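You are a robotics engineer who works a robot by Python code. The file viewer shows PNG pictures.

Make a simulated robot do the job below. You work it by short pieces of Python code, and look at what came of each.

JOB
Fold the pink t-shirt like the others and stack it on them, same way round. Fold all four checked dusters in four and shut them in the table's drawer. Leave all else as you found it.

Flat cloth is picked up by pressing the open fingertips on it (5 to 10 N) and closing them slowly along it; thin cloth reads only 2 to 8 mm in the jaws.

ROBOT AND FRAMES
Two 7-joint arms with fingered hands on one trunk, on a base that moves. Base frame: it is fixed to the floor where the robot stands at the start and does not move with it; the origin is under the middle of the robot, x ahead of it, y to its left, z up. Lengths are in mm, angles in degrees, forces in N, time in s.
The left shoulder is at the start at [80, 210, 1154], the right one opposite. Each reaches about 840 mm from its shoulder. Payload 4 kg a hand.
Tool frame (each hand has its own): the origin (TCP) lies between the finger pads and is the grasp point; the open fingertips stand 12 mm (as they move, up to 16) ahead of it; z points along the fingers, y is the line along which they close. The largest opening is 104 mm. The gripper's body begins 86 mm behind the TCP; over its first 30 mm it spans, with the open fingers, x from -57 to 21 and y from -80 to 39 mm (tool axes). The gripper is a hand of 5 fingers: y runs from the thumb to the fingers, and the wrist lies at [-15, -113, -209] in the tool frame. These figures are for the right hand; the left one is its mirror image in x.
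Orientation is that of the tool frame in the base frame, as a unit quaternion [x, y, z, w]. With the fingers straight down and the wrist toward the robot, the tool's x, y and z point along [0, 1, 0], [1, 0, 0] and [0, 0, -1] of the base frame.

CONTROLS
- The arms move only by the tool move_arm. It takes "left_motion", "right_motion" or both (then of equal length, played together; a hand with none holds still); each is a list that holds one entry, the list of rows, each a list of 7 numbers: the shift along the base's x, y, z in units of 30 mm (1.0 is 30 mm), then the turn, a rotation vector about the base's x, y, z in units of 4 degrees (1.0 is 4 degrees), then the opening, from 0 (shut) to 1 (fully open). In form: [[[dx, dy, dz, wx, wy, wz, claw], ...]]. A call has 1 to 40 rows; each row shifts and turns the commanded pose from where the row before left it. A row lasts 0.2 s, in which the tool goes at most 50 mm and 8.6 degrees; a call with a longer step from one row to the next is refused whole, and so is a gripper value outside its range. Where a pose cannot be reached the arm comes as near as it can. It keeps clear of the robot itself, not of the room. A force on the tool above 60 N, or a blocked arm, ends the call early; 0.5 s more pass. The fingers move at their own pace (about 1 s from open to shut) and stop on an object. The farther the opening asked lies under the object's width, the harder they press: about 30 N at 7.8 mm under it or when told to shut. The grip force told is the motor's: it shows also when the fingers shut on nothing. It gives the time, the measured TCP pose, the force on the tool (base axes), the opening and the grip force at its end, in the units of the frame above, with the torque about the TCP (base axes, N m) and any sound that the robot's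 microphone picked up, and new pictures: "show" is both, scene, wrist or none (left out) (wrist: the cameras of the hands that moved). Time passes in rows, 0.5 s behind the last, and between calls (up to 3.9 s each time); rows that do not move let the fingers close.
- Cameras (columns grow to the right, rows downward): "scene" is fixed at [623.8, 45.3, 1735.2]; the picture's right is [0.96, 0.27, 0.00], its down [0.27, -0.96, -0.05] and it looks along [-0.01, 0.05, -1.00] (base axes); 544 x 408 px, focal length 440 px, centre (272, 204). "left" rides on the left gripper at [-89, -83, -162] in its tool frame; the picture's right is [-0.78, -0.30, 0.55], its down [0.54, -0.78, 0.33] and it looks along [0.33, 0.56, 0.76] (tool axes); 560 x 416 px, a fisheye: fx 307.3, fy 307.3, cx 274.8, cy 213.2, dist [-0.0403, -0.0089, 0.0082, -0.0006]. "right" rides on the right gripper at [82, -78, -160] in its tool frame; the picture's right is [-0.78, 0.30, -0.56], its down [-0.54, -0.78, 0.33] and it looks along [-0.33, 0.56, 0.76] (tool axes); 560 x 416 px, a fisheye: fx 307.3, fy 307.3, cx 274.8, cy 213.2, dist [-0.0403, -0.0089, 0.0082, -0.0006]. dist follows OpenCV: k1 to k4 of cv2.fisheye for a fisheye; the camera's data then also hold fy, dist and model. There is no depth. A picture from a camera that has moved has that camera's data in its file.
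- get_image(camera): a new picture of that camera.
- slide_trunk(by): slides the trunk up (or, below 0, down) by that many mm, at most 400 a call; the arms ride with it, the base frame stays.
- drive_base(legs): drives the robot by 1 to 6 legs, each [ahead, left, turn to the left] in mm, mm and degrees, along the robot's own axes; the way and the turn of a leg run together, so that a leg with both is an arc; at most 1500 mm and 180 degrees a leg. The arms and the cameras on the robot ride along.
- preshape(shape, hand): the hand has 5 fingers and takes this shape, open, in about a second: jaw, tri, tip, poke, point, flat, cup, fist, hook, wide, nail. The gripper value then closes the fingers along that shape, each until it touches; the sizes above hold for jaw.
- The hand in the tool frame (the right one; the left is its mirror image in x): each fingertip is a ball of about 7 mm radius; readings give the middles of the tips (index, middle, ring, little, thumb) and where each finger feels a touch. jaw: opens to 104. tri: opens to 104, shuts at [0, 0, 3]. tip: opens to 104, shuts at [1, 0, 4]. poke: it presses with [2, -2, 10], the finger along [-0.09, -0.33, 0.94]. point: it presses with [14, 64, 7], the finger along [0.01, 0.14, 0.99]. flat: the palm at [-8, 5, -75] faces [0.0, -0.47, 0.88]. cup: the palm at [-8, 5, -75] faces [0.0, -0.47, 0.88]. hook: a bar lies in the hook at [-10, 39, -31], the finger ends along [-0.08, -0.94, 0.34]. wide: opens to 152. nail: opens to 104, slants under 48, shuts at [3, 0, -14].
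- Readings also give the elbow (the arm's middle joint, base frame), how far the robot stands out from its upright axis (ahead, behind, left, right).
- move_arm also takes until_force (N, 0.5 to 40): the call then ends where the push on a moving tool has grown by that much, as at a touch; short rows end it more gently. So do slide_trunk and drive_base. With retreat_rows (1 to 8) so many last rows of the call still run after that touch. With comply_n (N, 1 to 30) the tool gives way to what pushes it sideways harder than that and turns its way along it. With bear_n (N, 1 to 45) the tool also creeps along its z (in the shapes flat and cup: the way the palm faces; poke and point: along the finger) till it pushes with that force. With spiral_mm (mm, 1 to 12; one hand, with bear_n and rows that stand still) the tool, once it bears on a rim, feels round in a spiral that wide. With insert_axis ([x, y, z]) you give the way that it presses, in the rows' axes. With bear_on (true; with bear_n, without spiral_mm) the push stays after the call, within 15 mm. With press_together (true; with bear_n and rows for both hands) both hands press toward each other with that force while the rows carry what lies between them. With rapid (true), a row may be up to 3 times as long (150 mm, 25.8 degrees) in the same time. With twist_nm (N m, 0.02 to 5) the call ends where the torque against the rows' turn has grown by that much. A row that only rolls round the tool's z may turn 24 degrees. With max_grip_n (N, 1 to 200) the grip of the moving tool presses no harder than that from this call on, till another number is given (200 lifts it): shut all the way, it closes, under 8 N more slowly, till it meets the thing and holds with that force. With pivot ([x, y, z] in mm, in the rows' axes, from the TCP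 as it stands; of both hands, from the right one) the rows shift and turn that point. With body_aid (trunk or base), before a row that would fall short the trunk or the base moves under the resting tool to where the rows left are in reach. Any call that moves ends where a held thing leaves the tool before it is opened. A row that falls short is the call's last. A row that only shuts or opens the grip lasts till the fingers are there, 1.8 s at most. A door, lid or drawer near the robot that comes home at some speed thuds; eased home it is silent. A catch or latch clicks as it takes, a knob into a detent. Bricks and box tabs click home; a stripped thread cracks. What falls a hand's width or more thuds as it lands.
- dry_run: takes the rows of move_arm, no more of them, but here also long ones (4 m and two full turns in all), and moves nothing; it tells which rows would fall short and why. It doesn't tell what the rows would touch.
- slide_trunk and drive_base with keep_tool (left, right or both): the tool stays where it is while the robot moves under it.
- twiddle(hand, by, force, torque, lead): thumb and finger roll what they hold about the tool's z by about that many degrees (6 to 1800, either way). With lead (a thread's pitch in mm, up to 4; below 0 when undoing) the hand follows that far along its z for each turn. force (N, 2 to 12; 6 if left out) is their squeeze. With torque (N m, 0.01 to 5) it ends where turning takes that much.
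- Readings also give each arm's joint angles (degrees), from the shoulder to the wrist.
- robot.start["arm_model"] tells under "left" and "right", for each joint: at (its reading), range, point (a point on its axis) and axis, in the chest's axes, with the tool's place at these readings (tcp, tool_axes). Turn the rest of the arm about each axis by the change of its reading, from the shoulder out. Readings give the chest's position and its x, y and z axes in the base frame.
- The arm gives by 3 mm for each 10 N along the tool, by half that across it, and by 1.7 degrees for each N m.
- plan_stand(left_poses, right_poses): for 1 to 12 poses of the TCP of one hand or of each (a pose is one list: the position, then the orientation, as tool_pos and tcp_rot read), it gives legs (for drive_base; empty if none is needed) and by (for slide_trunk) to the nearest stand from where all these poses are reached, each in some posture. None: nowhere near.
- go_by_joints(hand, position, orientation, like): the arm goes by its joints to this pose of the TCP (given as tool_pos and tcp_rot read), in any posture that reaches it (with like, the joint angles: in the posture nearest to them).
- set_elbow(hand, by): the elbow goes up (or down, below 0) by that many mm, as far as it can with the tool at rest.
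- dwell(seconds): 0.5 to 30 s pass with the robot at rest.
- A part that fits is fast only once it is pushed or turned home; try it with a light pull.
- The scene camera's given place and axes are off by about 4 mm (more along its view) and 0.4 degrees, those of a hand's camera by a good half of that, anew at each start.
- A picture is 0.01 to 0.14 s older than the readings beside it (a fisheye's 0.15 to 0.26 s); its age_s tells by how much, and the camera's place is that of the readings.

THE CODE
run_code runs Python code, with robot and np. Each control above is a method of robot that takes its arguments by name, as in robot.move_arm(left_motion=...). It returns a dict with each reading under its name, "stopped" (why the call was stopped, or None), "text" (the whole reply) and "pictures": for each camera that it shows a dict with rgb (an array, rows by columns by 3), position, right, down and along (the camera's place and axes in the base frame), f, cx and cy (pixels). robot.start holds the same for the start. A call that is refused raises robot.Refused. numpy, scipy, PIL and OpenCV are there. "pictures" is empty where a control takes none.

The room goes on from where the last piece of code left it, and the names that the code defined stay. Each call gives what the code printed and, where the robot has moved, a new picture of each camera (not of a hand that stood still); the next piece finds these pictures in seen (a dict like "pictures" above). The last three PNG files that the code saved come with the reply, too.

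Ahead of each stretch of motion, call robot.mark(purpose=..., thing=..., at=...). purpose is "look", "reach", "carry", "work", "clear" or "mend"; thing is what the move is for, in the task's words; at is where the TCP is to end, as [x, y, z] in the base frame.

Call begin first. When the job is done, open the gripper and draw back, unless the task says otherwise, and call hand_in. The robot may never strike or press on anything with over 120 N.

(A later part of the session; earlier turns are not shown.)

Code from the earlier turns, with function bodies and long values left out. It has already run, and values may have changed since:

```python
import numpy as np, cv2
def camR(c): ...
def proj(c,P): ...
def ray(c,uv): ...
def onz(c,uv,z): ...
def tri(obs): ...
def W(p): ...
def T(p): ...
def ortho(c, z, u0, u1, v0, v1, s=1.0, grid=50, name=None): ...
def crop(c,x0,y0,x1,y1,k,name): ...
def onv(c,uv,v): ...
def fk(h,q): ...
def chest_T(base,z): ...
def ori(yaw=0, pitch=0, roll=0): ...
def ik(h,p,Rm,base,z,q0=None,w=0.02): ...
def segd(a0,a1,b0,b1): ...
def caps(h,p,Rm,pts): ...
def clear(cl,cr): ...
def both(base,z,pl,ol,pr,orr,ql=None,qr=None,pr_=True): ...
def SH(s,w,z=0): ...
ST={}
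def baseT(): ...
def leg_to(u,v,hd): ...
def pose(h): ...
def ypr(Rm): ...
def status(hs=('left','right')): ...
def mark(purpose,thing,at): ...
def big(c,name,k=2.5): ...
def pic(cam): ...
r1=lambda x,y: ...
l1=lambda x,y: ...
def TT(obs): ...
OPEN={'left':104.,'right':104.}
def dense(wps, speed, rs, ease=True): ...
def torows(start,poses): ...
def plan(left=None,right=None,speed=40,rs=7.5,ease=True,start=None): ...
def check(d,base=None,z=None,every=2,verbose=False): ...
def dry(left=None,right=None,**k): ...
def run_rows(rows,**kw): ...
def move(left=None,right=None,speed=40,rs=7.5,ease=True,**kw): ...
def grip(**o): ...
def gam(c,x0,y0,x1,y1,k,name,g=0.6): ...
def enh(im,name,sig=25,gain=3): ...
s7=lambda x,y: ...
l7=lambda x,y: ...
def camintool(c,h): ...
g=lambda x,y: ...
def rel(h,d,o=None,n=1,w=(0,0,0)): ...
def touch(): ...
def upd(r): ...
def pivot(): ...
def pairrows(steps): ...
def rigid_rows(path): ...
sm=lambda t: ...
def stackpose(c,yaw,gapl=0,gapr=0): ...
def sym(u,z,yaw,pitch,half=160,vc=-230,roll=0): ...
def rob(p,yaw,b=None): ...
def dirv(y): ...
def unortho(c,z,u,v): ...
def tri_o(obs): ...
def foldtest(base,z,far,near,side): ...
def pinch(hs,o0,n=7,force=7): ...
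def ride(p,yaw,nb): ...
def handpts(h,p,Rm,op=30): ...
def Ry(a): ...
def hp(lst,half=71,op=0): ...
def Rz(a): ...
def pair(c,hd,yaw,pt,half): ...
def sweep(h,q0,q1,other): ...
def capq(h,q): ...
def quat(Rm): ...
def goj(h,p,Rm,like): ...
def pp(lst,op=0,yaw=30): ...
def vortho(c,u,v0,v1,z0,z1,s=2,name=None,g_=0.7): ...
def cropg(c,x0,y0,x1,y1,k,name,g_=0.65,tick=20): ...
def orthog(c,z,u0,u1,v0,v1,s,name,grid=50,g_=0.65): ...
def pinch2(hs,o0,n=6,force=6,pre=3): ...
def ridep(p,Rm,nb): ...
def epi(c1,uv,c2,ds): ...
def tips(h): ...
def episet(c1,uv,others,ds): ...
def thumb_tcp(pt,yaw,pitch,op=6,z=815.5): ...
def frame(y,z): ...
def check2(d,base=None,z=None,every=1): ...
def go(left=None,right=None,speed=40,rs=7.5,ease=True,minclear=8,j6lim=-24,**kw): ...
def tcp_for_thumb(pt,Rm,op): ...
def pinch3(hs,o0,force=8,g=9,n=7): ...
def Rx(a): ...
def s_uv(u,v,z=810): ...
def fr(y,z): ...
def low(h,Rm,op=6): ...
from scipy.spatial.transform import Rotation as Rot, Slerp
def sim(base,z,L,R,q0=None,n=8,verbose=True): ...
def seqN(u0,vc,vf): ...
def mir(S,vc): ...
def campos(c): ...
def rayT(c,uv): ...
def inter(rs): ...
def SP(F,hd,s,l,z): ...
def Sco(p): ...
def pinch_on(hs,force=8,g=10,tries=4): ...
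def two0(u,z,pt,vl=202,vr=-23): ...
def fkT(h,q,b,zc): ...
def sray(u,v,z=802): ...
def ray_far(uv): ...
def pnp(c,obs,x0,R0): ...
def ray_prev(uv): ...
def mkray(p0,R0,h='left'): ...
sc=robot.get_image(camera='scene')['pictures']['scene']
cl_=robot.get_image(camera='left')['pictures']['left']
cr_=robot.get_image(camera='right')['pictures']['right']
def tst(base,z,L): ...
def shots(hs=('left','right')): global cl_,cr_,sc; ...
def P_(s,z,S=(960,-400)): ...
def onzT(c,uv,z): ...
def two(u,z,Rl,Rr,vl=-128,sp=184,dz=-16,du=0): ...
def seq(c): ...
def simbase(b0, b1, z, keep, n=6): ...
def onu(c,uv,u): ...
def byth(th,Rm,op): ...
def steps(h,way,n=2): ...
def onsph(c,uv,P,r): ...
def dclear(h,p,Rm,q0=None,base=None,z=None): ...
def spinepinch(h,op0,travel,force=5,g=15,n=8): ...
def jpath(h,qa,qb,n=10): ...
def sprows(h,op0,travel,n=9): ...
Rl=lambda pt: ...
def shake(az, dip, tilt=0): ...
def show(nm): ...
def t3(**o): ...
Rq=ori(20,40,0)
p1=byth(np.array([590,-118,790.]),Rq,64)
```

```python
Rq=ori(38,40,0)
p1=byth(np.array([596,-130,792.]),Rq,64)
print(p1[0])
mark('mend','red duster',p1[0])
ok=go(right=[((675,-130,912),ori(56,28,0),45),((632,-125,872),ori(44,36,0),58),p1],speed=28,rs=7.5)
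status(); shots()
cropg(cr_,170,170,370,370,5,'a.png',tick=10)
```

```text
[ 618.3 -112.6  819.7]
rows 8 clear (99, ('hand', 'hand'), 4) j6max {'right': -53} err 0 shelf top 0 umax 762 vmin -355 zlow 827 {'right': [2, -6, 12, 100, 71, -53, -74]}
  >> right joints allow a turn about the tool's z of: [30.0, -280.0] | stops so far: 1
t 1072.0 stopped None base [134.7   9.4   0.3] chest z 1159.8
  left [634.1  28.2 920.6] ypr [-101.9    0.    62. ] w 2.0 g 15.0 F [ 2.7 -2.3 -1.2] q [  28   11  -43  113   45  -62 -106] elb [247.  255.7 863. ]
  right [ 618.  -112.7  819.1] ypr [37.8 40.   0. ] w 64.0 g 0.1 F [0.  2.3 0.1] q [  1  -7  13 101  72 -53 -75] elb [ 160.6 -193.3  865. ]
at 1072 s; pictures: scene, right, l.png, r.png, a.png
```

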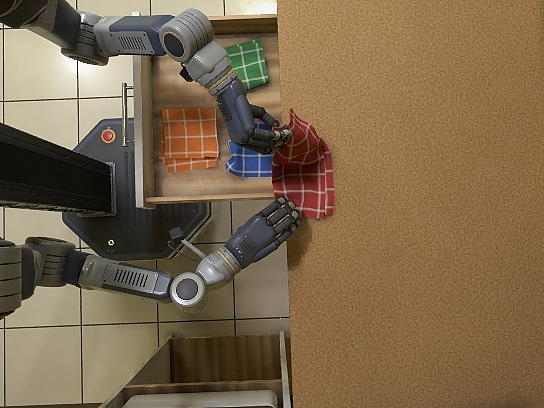

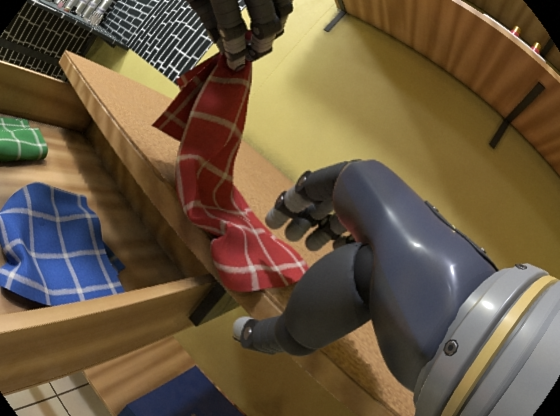

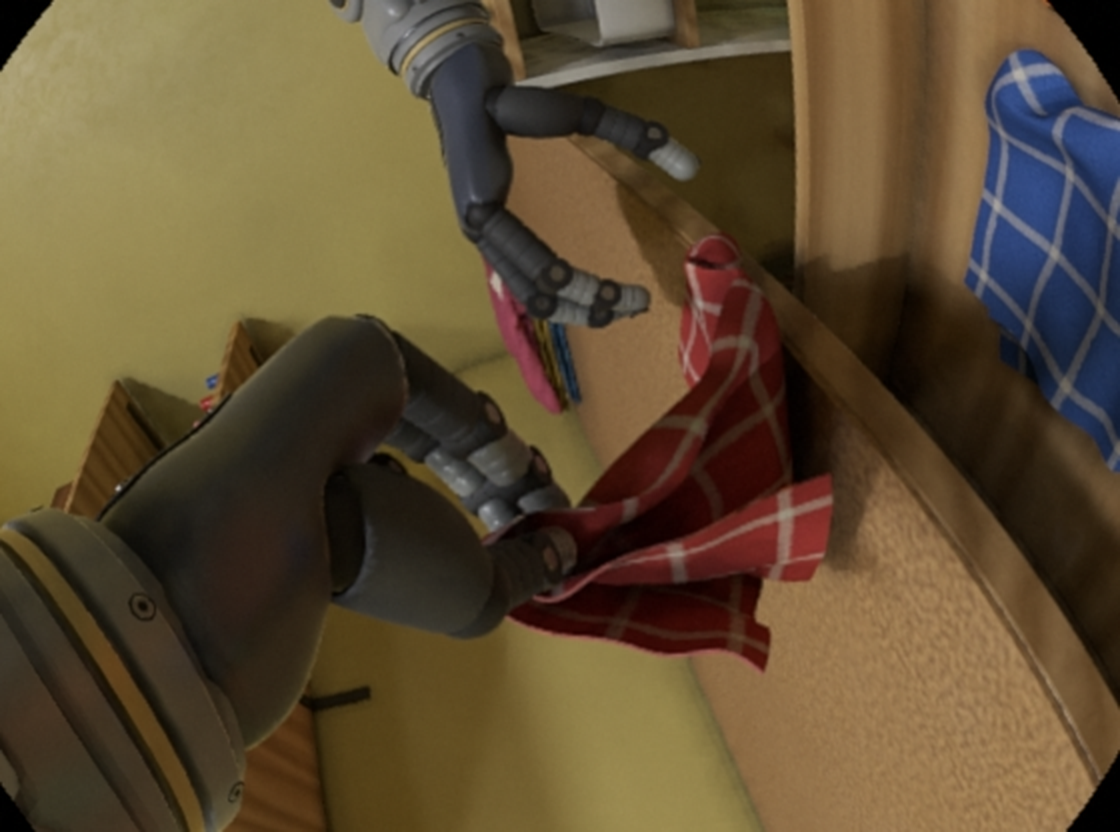

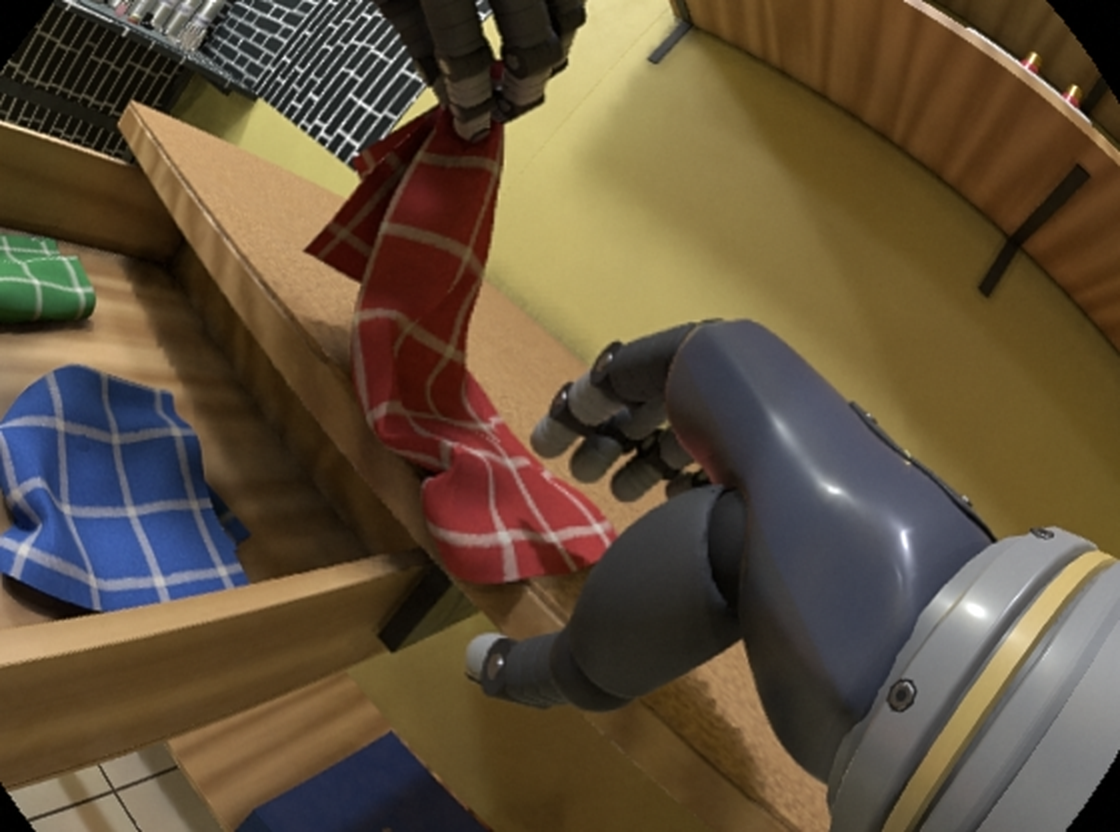

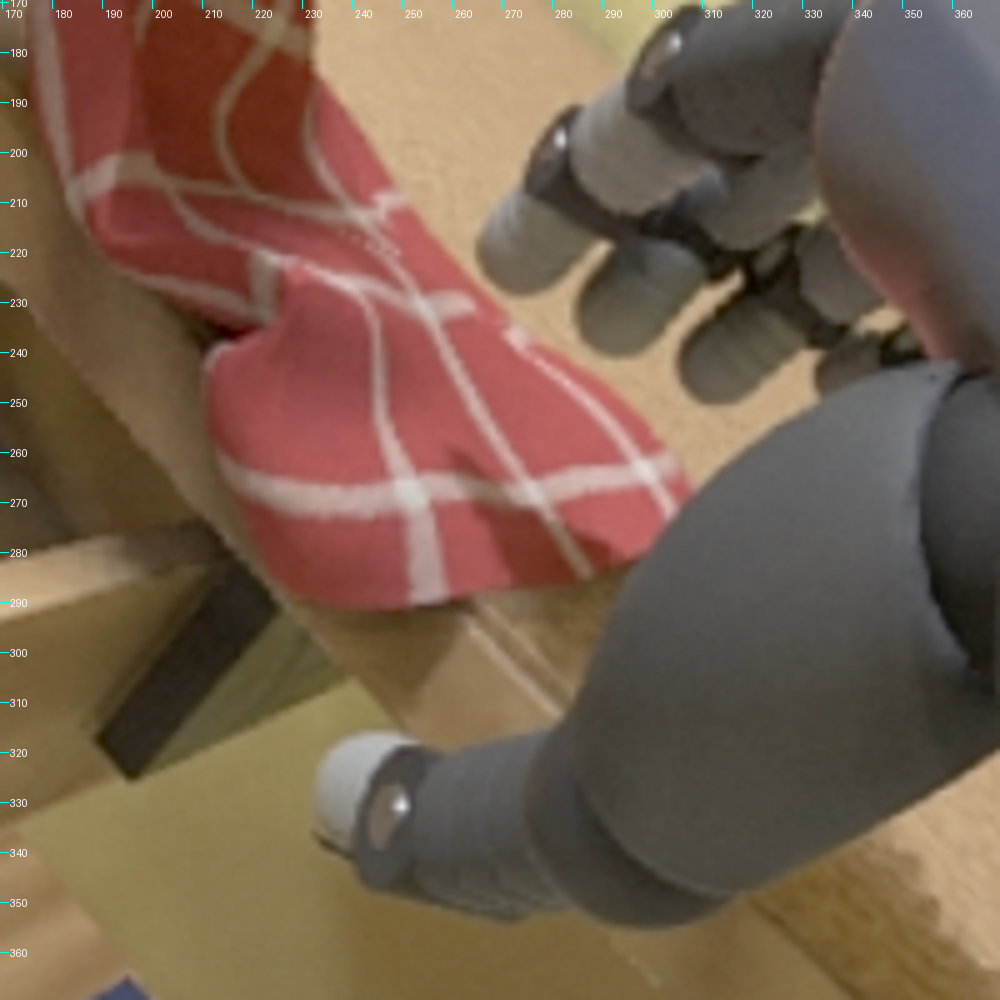

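```python
print('wave crest',t3(r=(222,221),l=(343,130)),'s4 under',t3(r=(222,232),l=(359,133)))
print('table corner top',onzT(cr_,(65,50),799))
c=mkray.__code__; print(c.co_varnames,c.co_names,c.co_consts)
def camat(h,p,Rm):
    sgn=1 if h=='right' else -1
    c0={'right':cr_,'left':cl_}[h]
    p0,R0=pose(h)
    def f(uv):
        o,d=rayT(c0,uv)
        return np.array(p)+Rm@(R0.T@(o-p0)), Rm@(R0.T@d)
    return f
fa=camat('right',(720.3,-110.8,930),ori(70.2,22,0)); fb=camat('right',(685,-92.2,962.2),ori(76,35.2,0.2)); fc=camat('right',(700,-60,1100),ori(12,20,15))
print(inter([fa((69,42)),fb((61,106))]))
for z in (0,450,700):
    o,d=fb((61,106)); print(z,o+d*(z-o[2])/d[2])
    o,d=fb((45,121)); print(z,o+d*(z-o[2])/d[2])
o,d=fc((163,127)); print('far left corner',o+d*(799-o[2])/d[2])
o,d=fa((151,73)); print('near left corner',o+d*(799-o[2])/d[2])
print([l for l in ST['text'].split('\n') if 'stands' in l])
```

```text
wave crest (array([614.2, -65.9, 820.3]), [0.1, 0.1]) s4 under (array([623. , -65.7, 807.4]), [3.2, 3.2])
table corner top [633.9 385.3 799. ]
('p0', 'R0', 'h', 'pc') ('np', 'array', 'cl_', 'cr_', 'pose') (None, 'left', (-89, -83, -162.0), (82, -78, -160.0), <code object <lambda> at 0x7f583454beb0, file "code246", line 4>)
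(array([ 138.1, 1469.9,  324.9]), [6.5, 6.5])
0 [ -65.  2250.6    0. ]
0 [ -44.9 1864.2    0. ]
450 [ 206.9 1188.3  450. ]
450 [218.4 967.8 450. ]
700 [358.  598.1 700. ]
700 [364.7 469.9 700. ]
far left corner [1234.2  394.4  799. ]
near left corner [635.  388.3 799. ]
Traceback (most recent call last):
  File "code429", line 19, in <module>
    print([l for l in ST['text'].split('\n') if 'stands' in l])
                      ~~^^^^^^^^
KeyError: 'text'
at 1072 s; pictures: none, as the robot has not moved
```

```python
A=lambda *p: np.array(p,float)
for Bx,cz in (((135,280,0),1160),((110,280,0),1120)):
    print(Bx,cz)
    L=[(A(730,389,975),ori(0,14,-38)),(A(797,389,930),ori(-10,20,-35)),(A(728,389,862),ori(-25,30,-20)),(A(630,389,820),ori(-40,38,0)),(A(610,440,850),ori(-55,38,0)),(A(680,420,805),ori(-82,40,0)),(A(683,388,820),ori(-82,40,0)),(A(683,300,905),ori(-84,5,0)),(A(683,230,875),ori(-84,-15,0)),(A(683,180,835),ori(-84,-28,0)),(A(683,330,960),ori(-60,10,0))]
    pk=(A(560,90,900),ori(10,25,5))
    Rr=[(A(730,209,975),ori(0,14,12)),(A(797,209,930),ori(3,20,10)),(A(728,209,862),ori(6,27,5)),(A(630,209,818),ori(10,30,0)),pk,pk,pk,pk,pk,pk,(A(630,215,815),ori(0,38,0))]
    o=sim(Bx,cz,L,Rr,q0={'left':np.array([10,30,-20,100,20,-70,-30.]),'right':np.array([-14,37,7,100,5,-83,12.])})
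    print('drawer')
    pl=(A(700,480,1000),ori(-30,20,0))
    Rr=[(A(620,215,960),ori(10,30,0)),(A(500,260,930),ori(55,36,0)),(A(400,310,850),ori(88,37,0)),(A(400,305,817),ori(88,37,0)),(A(400,240,765),ori(88,33,0)),(A(400,180,712),ori(88,27,0))]
    o=sim(Bx,cz,[pl]*len(Rr),Rr,q0={'left':np.array([10,30,-20,100,20,-70,-30.]),'right':o['right']})
    print(dclear('right',Rr[-1][0],Rr[-1][1],q0=o['right'],base=Bx,z=cz))
```

```text
(135, 280, 0) 1160
0 clr 117 ('cam', 'cam') err [0, 0] top 0 um 775 [[9, 33, -3, 95, 37, -75, 12], [-16, 39, 4, 97, -2, -83, 13]]
1 clr 119 ('cam', 'cam') err [0, 0] top 0 um 846 [[9, 40, -3, 71, 49, -64, -13], [-13, 38, 4, 82, 1, -63, 8]]
2 clr 124 ('cam', 'cam') err [0, 0] top 0 um 837 [[12, 22, -4, 82, 57, -60, -40], [-16, 16, 2, 95, -5, -47, 10]]
3 clr 117 ('cam', 'cam') err [0, 0] top 0 um 759 [[14, -2, -3, 98, 67, -55, -71], [-20, -6, -2, 107, -19, -36, 20]]
4 clr 146 ('cam', 'cam') err [0, 0] top 0 um 661 [[23, 9, 4, 93, 73, -85, -76], [-12, -12, 24, 131, 29, -62, -18]]
5 clr 296 ('up', 'up') err [0, 0] top 0 um 736 [[19, 40, -2, 41, 77, -98, -101], [-12, -12, 24, 131, 29, -62, -18]]
6 clr 286 ('fing', 'fing') err [0, 0] top 0 um 739 [[16, 38, -2, 47, 78, -95, -96], [-12, -12, 24, 131, 29, -62, -18]]
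7 clr 184 ('hand', 'hand') err [0, 0] top 0 um 743 [[2, 51, -17, 67, 54, -96, -58], [-12, -12, 24, 131, 29, -62, -18]]
8 clr 116 ('hand', 'fing') err [0, 0] top 0 um 746 [[-12, 61, -27, 51, 41, -93, -48], [-12, -12, 24, 131, 29, -62, -18]]
9 clr 55 ('cam', 'hand') err [0, 0] top 0 um 750 [[-26, 72, -32, 22, 37, -85, -46], [-12, -12, 24, 131, 29, -62, -18]]
10 clr 73 ('cam', 'hand') err [0, 0] top 0 um 747 [[6, 46, -14, 86, 46, -94, -35], [-12, -8, -19, 102, -59, -36, 59]]
drawer
0 clr 180 ('cam', 'cam') err [0, 0] top 0 um 743 [[21, 39, -7, 100, 40, -90, -25], [-7, 10, -18, 125, -14, -69, 14]]
1 clr 200 ('cam', 'cam') err [0, 0] top 0 um 743 [[21, 39, -7, 100, 40, -90, -25], [2, -11, -4, 130, 55, -70, -49]]
2 clr 165 ('up', 'fing') err [0, 0] top 0 um 743 [[21, 39, -7, 100, 40, -90, -25], [-2, -15, -4, 115, 72, -86, -78]]
3 clr 167 ('up', 'fing') err [0, 0] top 0 um 743 [[21, 39, -7, 100, 40, -90, -25], [-2, -16, -3, 110, 73, -85, -85]]
4 clr 186 ('up', 'hand') err [0, 0] top 0 um 743 [[21, 39, -7, 100, 40, -90, -25], [2, -16, 7, 102, 72, -95, -96]]
5 clr 256 ('up', 'hand') err [0, 0] top 0 um 743 [[21, 39, -7, 100, 40, -90, -25], [3, -13, 16, 94, 65, -101, -106]]
({'front': (26, 'cam'), 'Lwall': (127, 'fing'), 'Rwall': (49, 'fore'), 'table': (176, 'wrist')}, [3, -13, 16, 94, 65, -101, -106], 0)
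(110, 280, 0) 1120
0 clr 117 ('cam', 'cam') err [0, 0] top 0 um 775 [[7, 42, -1, 89, 36, -78, 14], [-14, 48, 4, 91, -2, -86, 13]]
1 clr 119 ('cam', 'cam') err [0, 0] top 0 um 846 [[7, 48, 0, 66, 47, -66, -11], [-12, 47, 3, 77, 1, -66, 8]]
2 clr 124 ('cam', 'cam') err [0, 0] top 0 um 837 [[10, 29, -2, 80, 54, -63, -35], [-15, 24, 1, 93, -4, -54, 8]]
3 clr 117 ('cam', 'cam') err [0, 0] top 0 um 759 [[12, 5, -2, 100, 61, -58, -61], [-19, 1, -1, 109, -13, -44, 14]]
4 clr 146 ('cam', 'cam') err [0, 0] top 0 um 661 [[21, 16, 3, 93, 71, -86, -69], [-2, 2, 16, 131, 25, -76, -16]]
5 clr 296 ('up', 'up') err [0, 0] top 0 um 736 [[18, 45, -2, 40, 77, -98, -97], [-2, 2, 16, 131, 25, -76, -16]]
6 clr 286 ('fing', 'fing') err [0, 0] top 0 um 739 [[15, 44, -2, 45, 78, -95, -92], [-2, 2, 16, 131, 25, -76, -16]]
7 clr 184 ('hand', 'hand') err [0, 0] top 0 um 743 [[2, 59, -17, 60, 56, -97, -57], [-2, 2, 16, 131, 25, -76, -16]]
8 clr 116 ('hand', 'fing') err [0, 0] top 0 um 746 [[-12, 69, -28, 43, 45, -94, -49], [-2, 2, 16, 131, 25, -76, -16]]
9 clr 55 ('cam', 'hand') err [0, 0] top 0 um 750 [[-29, 83, -33, 6, 40, -82, -52], [-2, 2, 16, 131, 25, -76, -16]]
10 clr 73 ('cam', 'hand') err [0, 0] top 0 um 747 [[6, 55, -14, 79, 48, -95, -33], [-20, -2, -10, 105, -47, -41, 48]]
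drawer
0 clr 180 ('cam', 'cam') err [0, 0] top 0 um 743 [[19, 49, -6, 94, 39, -92, -22], [-14, 21, -10, 122, -10, -77, 11]]
1 clr 200 ('cam', 'cam') err [0, 0] top 0 um 743 [[19, 49, -6, 94, 39, -92, -22], [0, 2, -2, 129, 52, -76, -38]]
2 clr 168 ('up', 'fing') err [0, 0] top 0 um 743 [[19, 49, -6, 94, 39, -92, -22], [-2, -6, -3, 117, 72, -89, -68]]
3 clr 170 ('up', 'fing') err [0, 0] top 0 um 743 [[19, 49, -6, 94, 39, -92, -22], [-2, -9, -3, 112, 73, -88, -75]]
4 clr 188 ('up', 'hand') err [0, 0] top 0 um 743 [[19, 49, -6, 94, 39, -92, -22], [3, -10, 6, 106, 72, -98, -87]]
5 clr 258 ('up', 'hand') err [0, 0] top 0 um 743 [[19, 49, -6, 94, 39, -92, -22], [6, -9, 13, 98, 65, -105, -98]]
({'front': (20, 'fore'), 'Lwall': (127, 'fing'), 'Rwall': (49, 'fore'), 'table': (176, 'wrist')}, [6, -9, 13, 98, 65, -105, -98], 0)
at 1072 s; pictures: none, as the robot has not moved
```

```python
Rq=ori(14,33,0)
S1=[byth(A(596,-98,788),ori(26,37,0),66),byth(A(606,-70,785),Rq,70),byth(A(623,-66,788),Rq,68)]
S2=[byth(A(625.5,-66,798),Rq,42),byth(A(626.5,-66,806),Rq,18),byth(A(627,-66,810),Rq,4)]
mark('mend','red duster',S2[-1][0])
ok=go(right=S1,speed=18,rs=6)
if ok:
    rows=steps('right',S2,2)+[[0,0,0,0,0,0,0]]*2
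    upd(robot.move_arm(right_motion=[rows],max_grip_n=15,show='none')); OPEN['right']=0
status(); shots()
cropg(cr_,170,170,370,370,5,'a.png',tick=10)
```

```text
rows 7 clear (48, ('fing', 'hand'), 6) j6max {'right': -27} err 0 shelf top 0 umax 685 vmin -297 zlow 821 {'right': [6, -4, -22, 102, -6, -29, 4]}
  >> right joints allow a turn about the tool's z of: [0.0, 0.0] | stops so far: 1
t 1075.8 stopped None base [134.7   9.4   0.3] chest z 1159.7
  left [633.9  28.5 920.7] ypr [-101.8    0.1   62. ] w 2.0 g 15.0 F [ 2.6 -1.7 -1.1] q [  28   11  -43  113   45  -62 -106] elb [247.  255.7 863. ]
  right [632.7 -64.3 817.5] ypr [14.2 33.  -0.2] w 4.3 g 15.7 F [-1.   4.1 -2.9] q [  6 -10 -20 108  -3 -28  -1] elb [ 146.4 -198.2  868. ]
at 1076 s; pictures: scene, right, l.png, r.png, a.png
```

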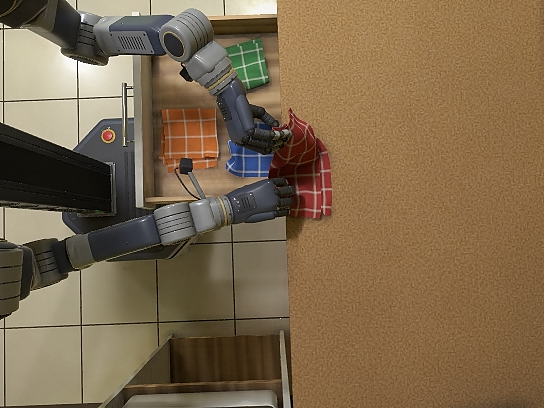

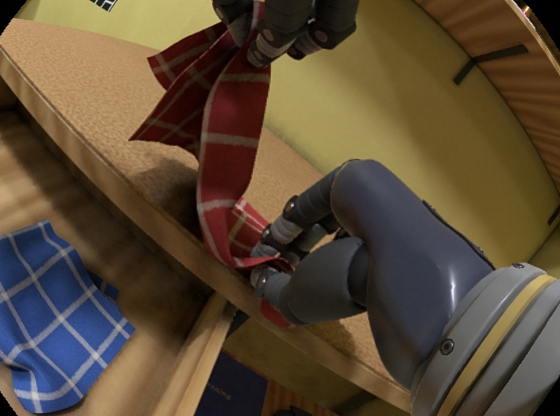

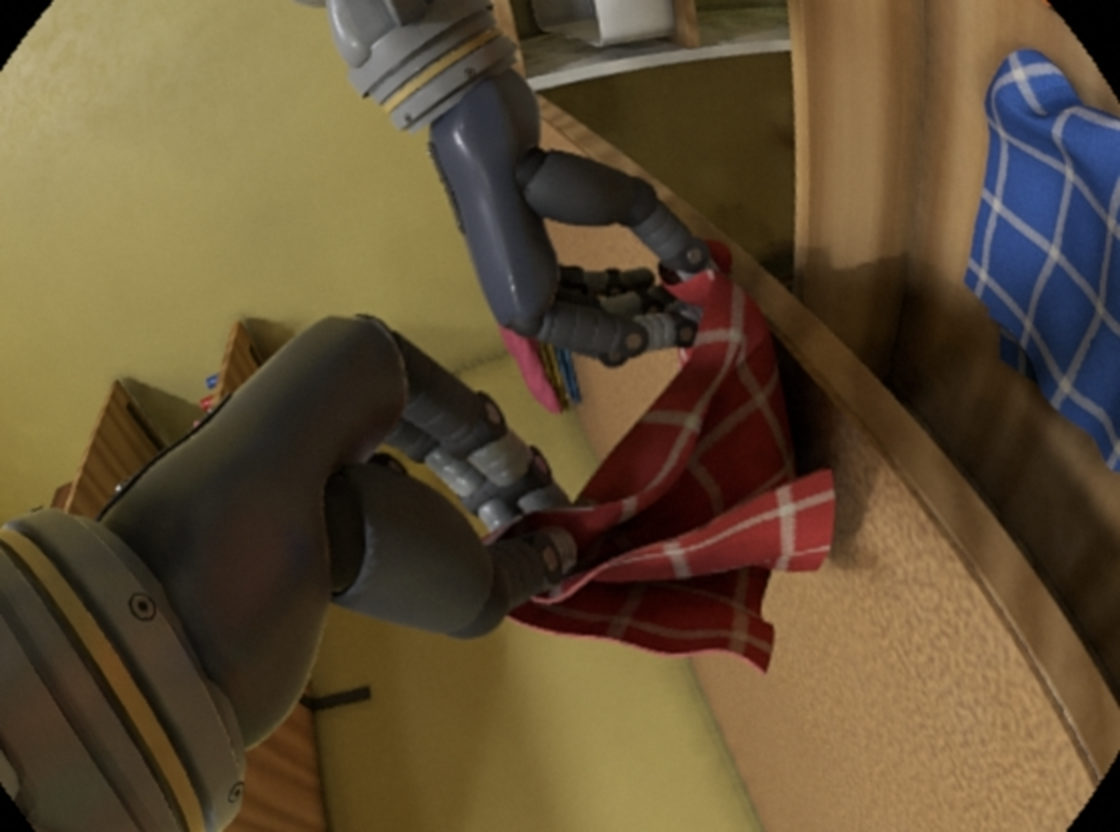

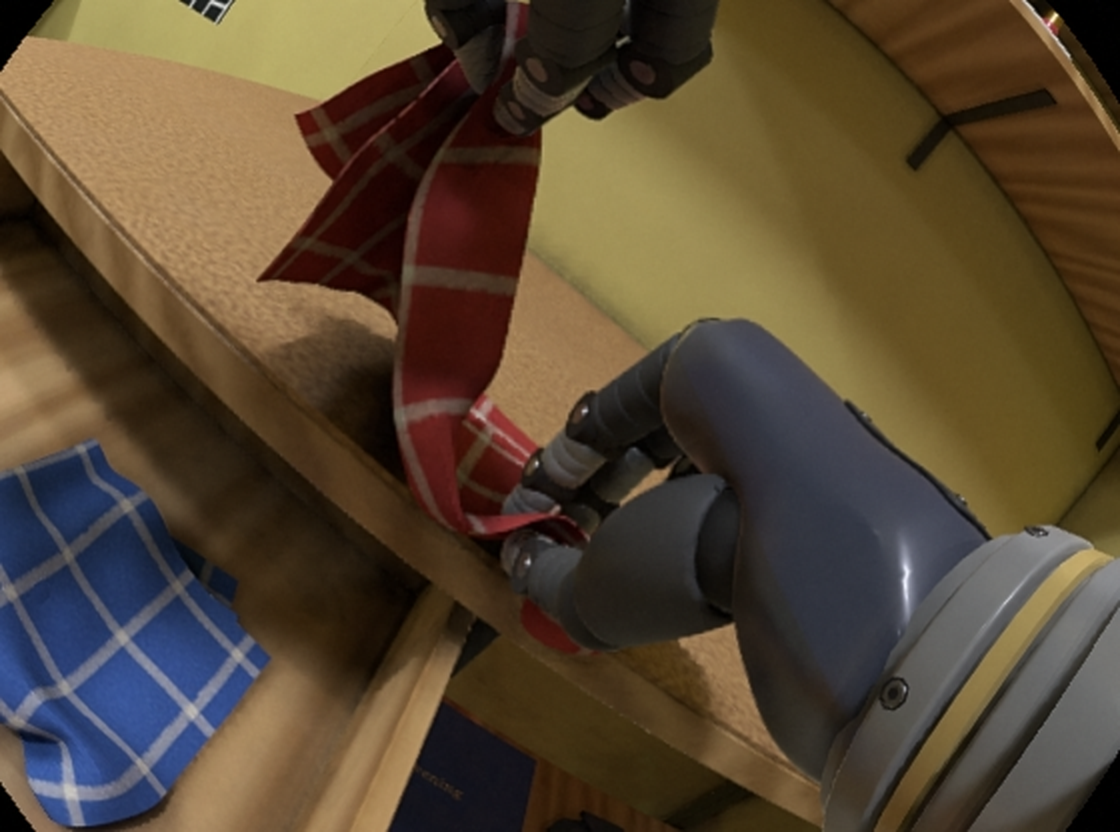

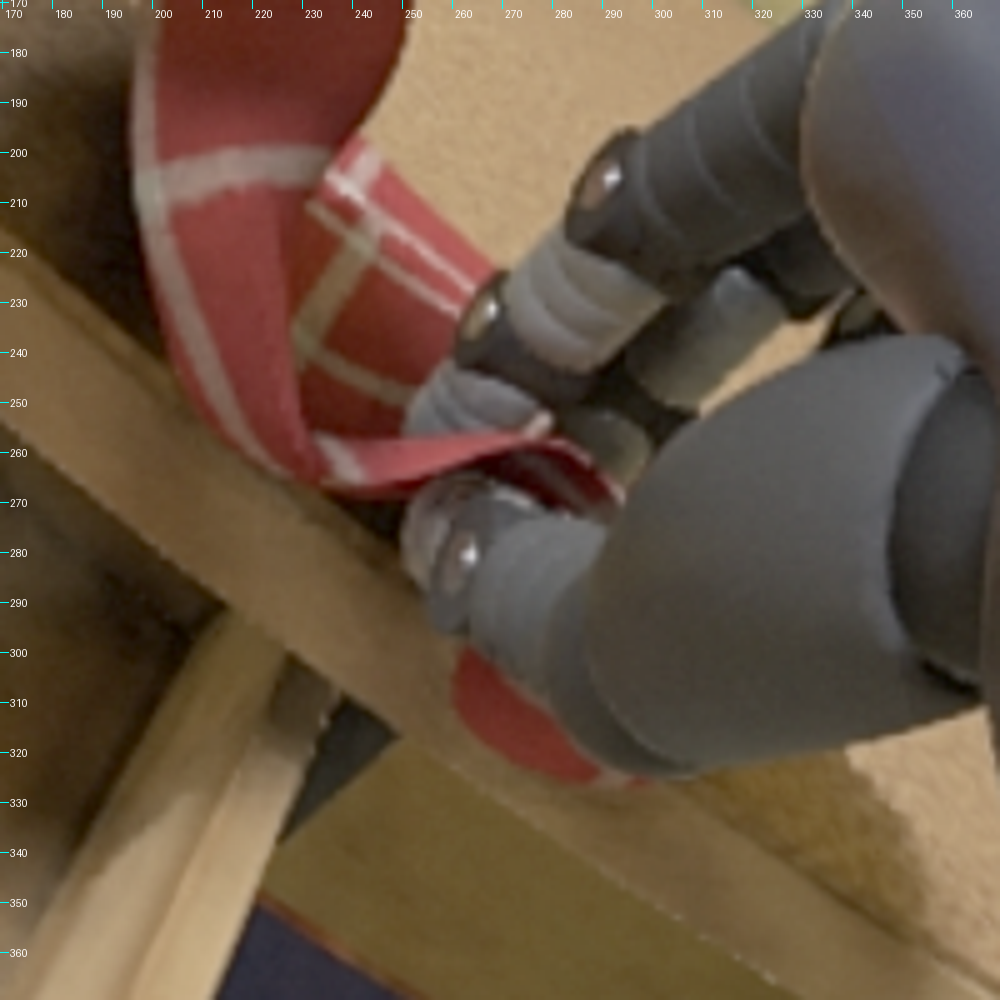

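```python
Ra=pose('left')[1]; Rb=ori(0,12,-40)
sl=Slerp([0,1],Rot.from_matrix([Ra,Rb]))
Lw=[(A(660,66,942),sl(0.33).as_matrix(),0),(A(697,100,966),sl(0.68).as_matrix(),0),(A(725,112,980),Rb,0)]
Rw=[(A(652,-64,862),ori(10,26,4),0),(A(693,-64,928),ori(5,18,8),0),(A(725,-64,980),ori(0,12,12),0)]
print([np.round(ypr(w[1])) for w in Lw])
mark('mend','red duster',Lw[-1][0])
ok=go(left=Lw,right=Rw,speed=22,rs=7)
status(); shots()
```

```text
[array([-75.,  25.,  35.]), array([-32.,  30.,  -8.]), array([  0.,  12., -40.])]
rows 19 clear (57, ('fing', 'hand'), 0) j6max {'left': -62, 'right': -31} err 0 shelf top 0 umax 772 vmin -274 zlow 832 {'left': [18, 35, -17, 94, 42, -73, 19], 'right': [0, 41, -16, 97, 7, -87, 23]}
  >> left joints allow a turn about the tool's z of: [170.0, -160.0] | right joints allow a turn about the tool's z of: [170.0, -190.0] | stops so far: 1
t 1080.3 stopped None base [134.7   9.4   0.3] chest z 1160.2
  left [724.8 111.8 979.7] ypr [ -0.   12.  -39.7] w 1.8 g 14.8 F [ 2.2 -2.3  1.1] q [ 19  34 -18  96  42 -73  20] elb [358.4 278.8 902. ]
  right [725.  -63.9 979.7] ypr [ 0.1 12.  12. ] w 4.3 g 14.9 F [-3.   5.1 -2.3] q [  0  41 -16  99   7 -88  23] elb [ 399.1 -202.7  920. ]
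at 1080 s; pictures: scene, right, left, s.png, l.png, r.png
```

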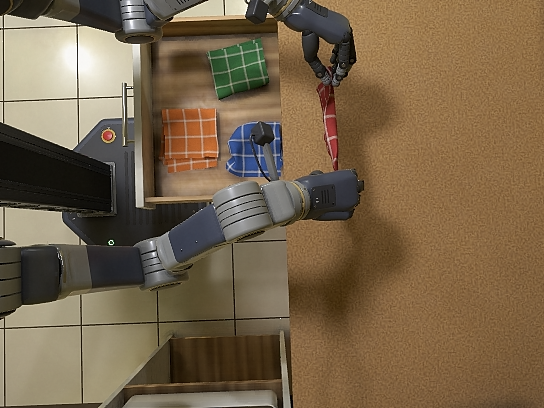

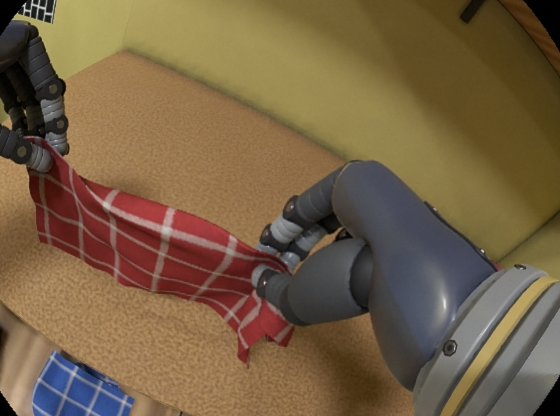

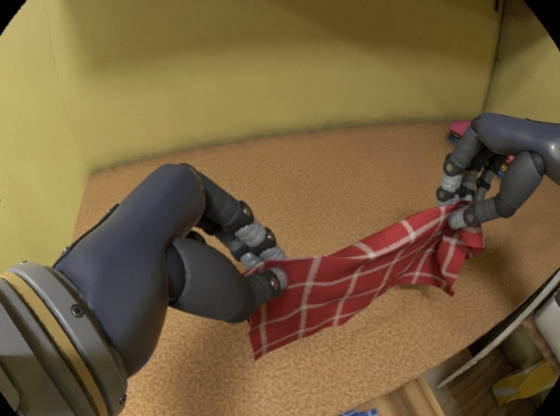

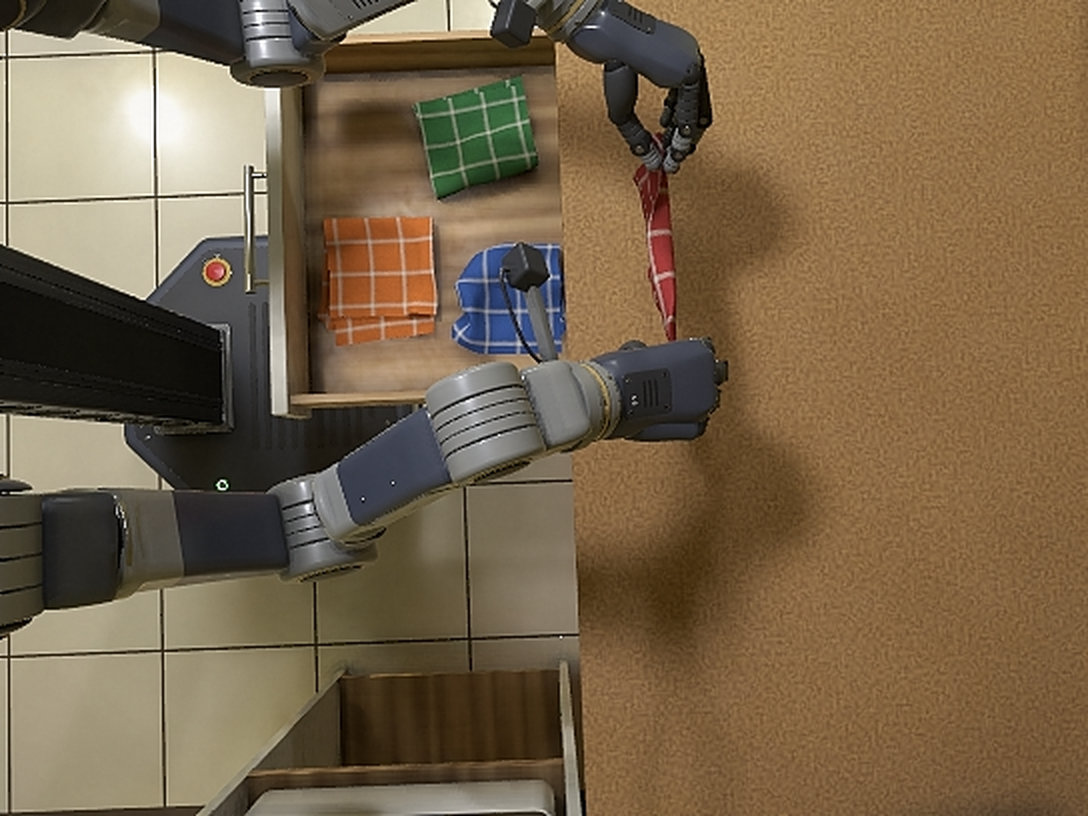

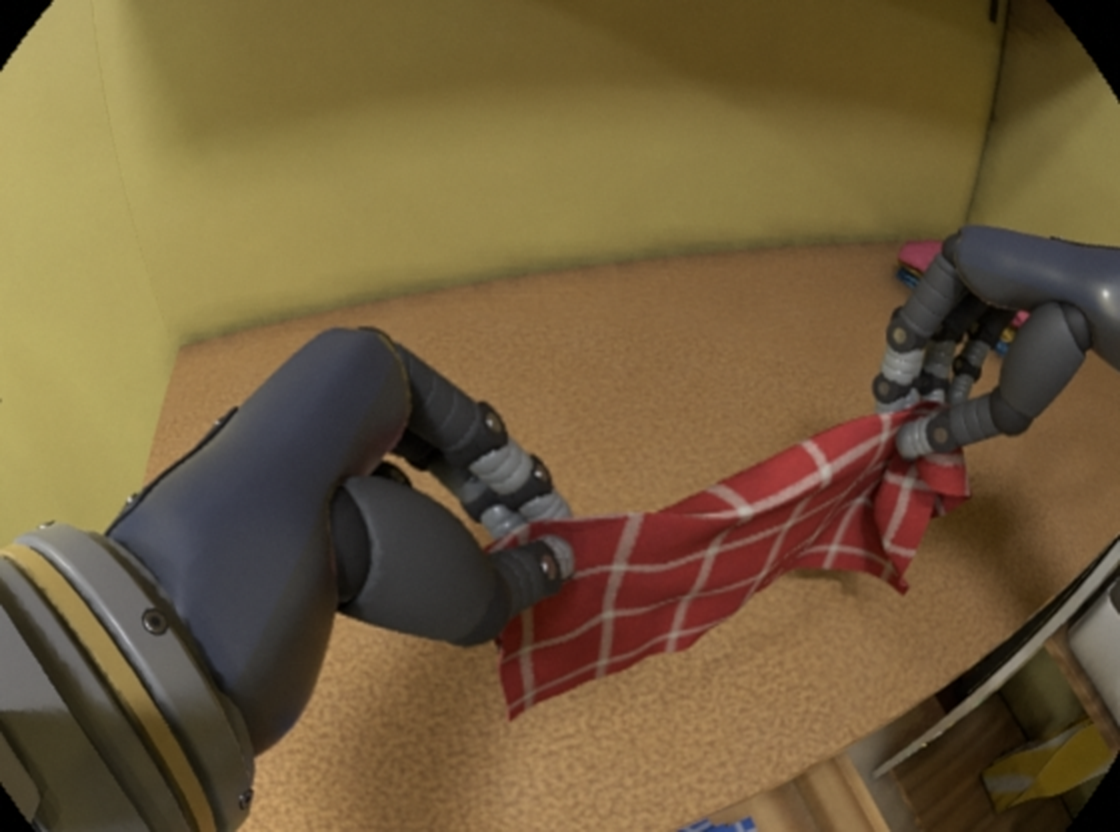

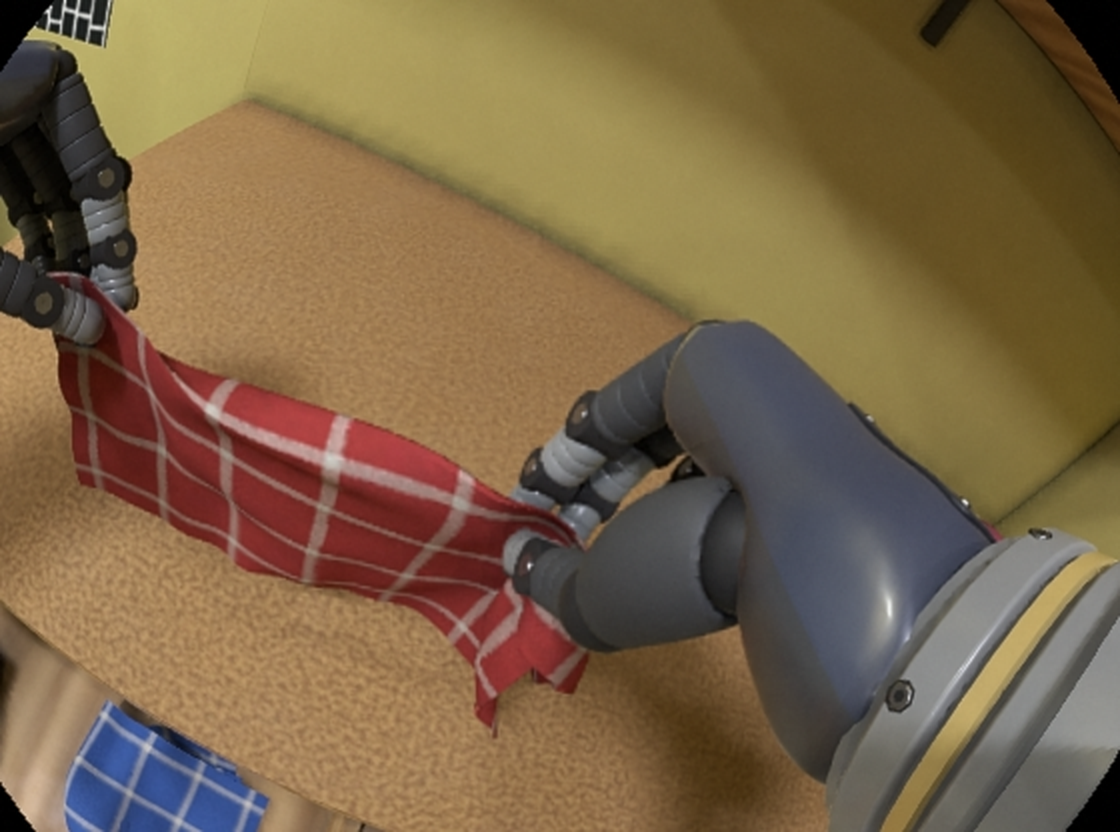

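```python
cropg(cl_,395,185,505,310,9,'a.png',tick=10)
cropg(cr_,195,235,315,380,8,'b.png',tick=10)
print('R corner near',t3(r=(247,366),l=(453,295)))
print('R fold end',t3(r=(286,346),l=(484,247)))
print('L corner',t3(r=(40,242),l=(256,359)))
print('hem mid',t3(r=(153,292),l=(374,297)))
```

```text
R corner near (array([692.6, -98. , 874.5]), [0.5, 0.5])
R fold end (array([691.4, -94.3, 957. ]), [0.7, 0.7])
L corner (array([707.5, 129.7, 867.4]), [0.8, 0.8])
hem mid (array([719.5,   3.8, 889.2]), [3.5, 3.5])
at 1080 s; pictures: a.png, b.png
```

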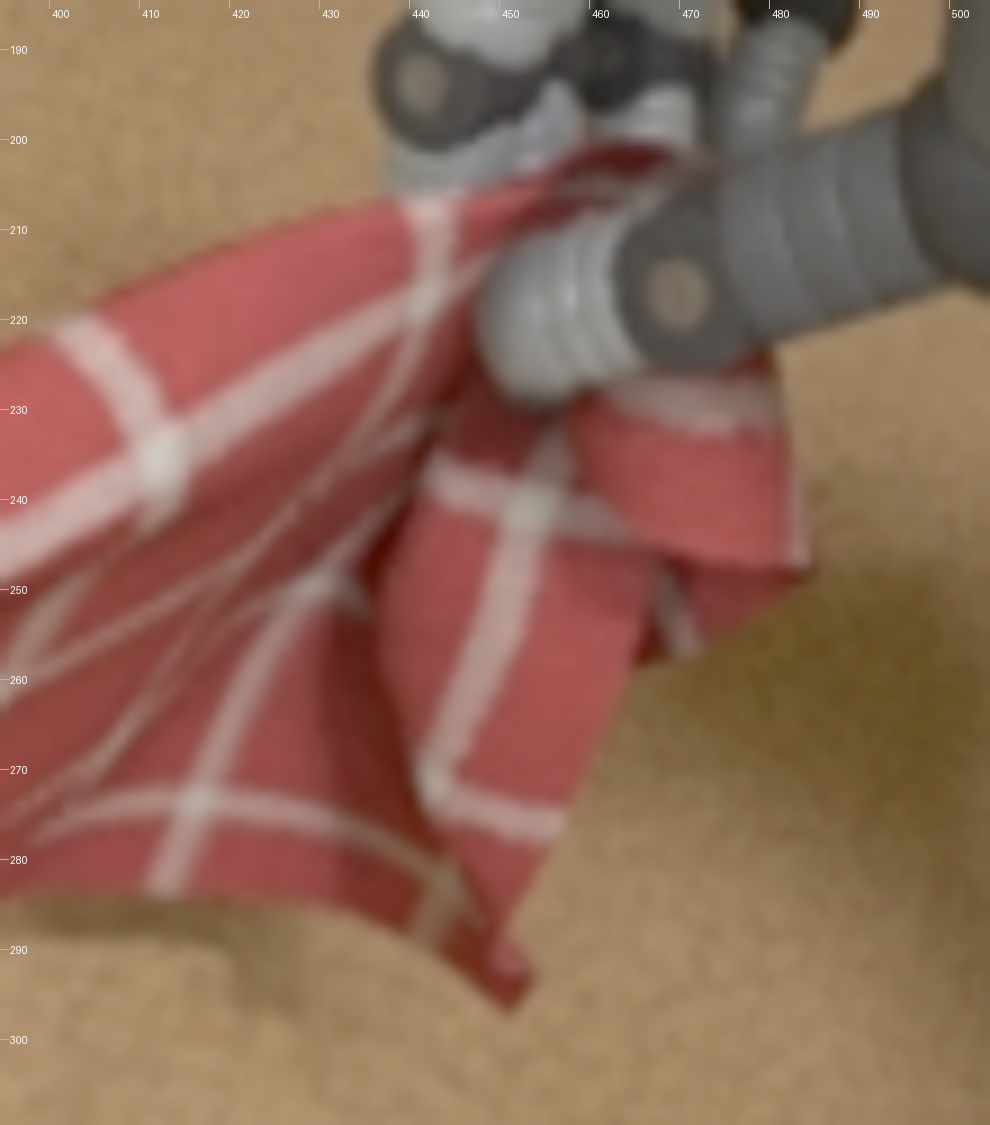

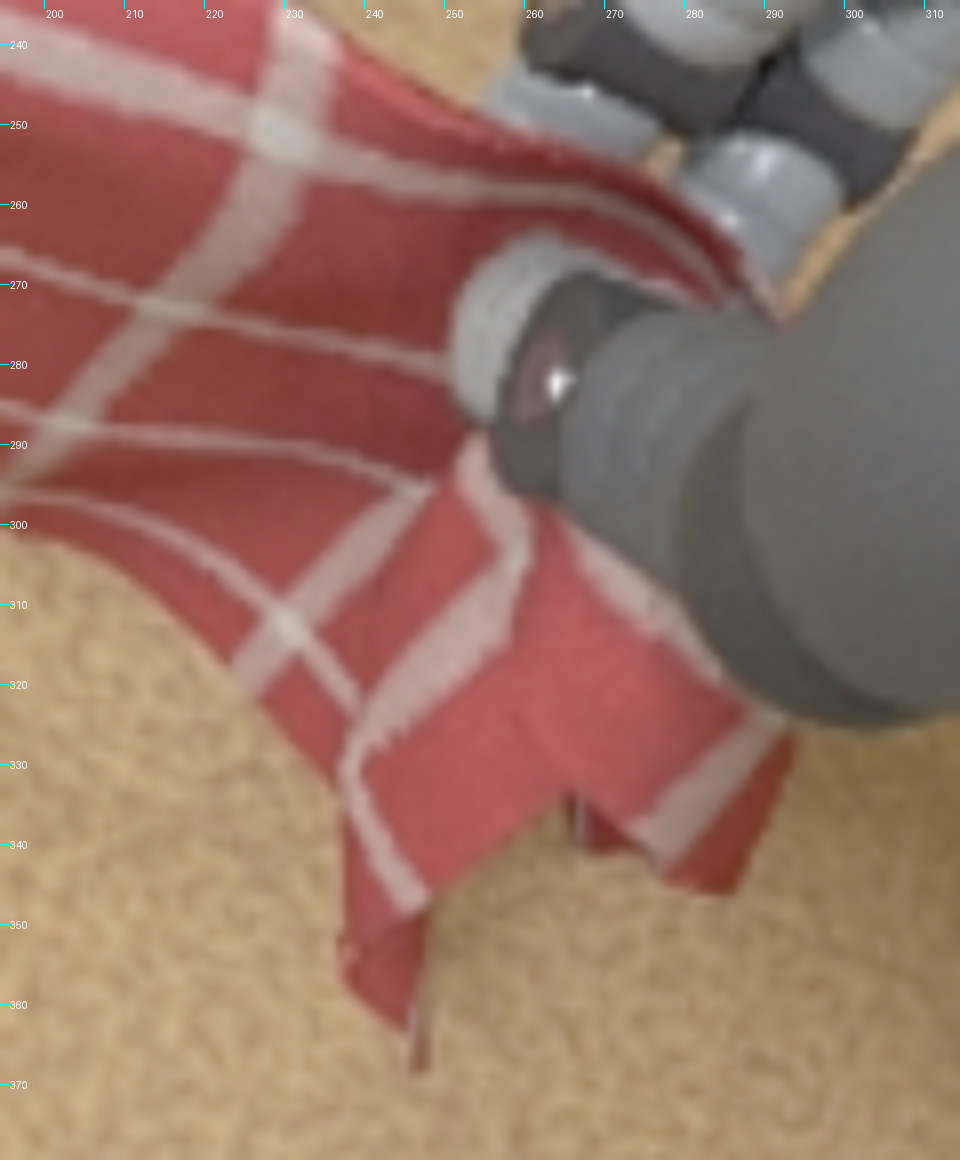

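```python
mark('mend','red duster',(740,378,980))
upd(robot.drive_base(legs=[leg_to(150,275,0)]))
status(); shots()
```

```text
t 1082.8 stopped None base [153.5 273.2  -0.4] chest z 1160.2
  left [742.1 369.5 979.1] ypr [ -0.7  12.  -40. ] w 1.8 g 14.2 F [ 1.1 -2.5  0.6] q [ 19  34 -18  96  42 -73  20] elb [377.  539.6 902. ]
  right [740.3 193.9 979.8] ypr [-0.5 12.  11.9] w 4.3 g 14.8 F [-1.7  6.2 -2.2] q [  0  41 -16  99   7 -88  23] elb [412.4  57.7 920. ]
at 1083 s; pictures: scene, right, left, s.png, l.png, r.png
```

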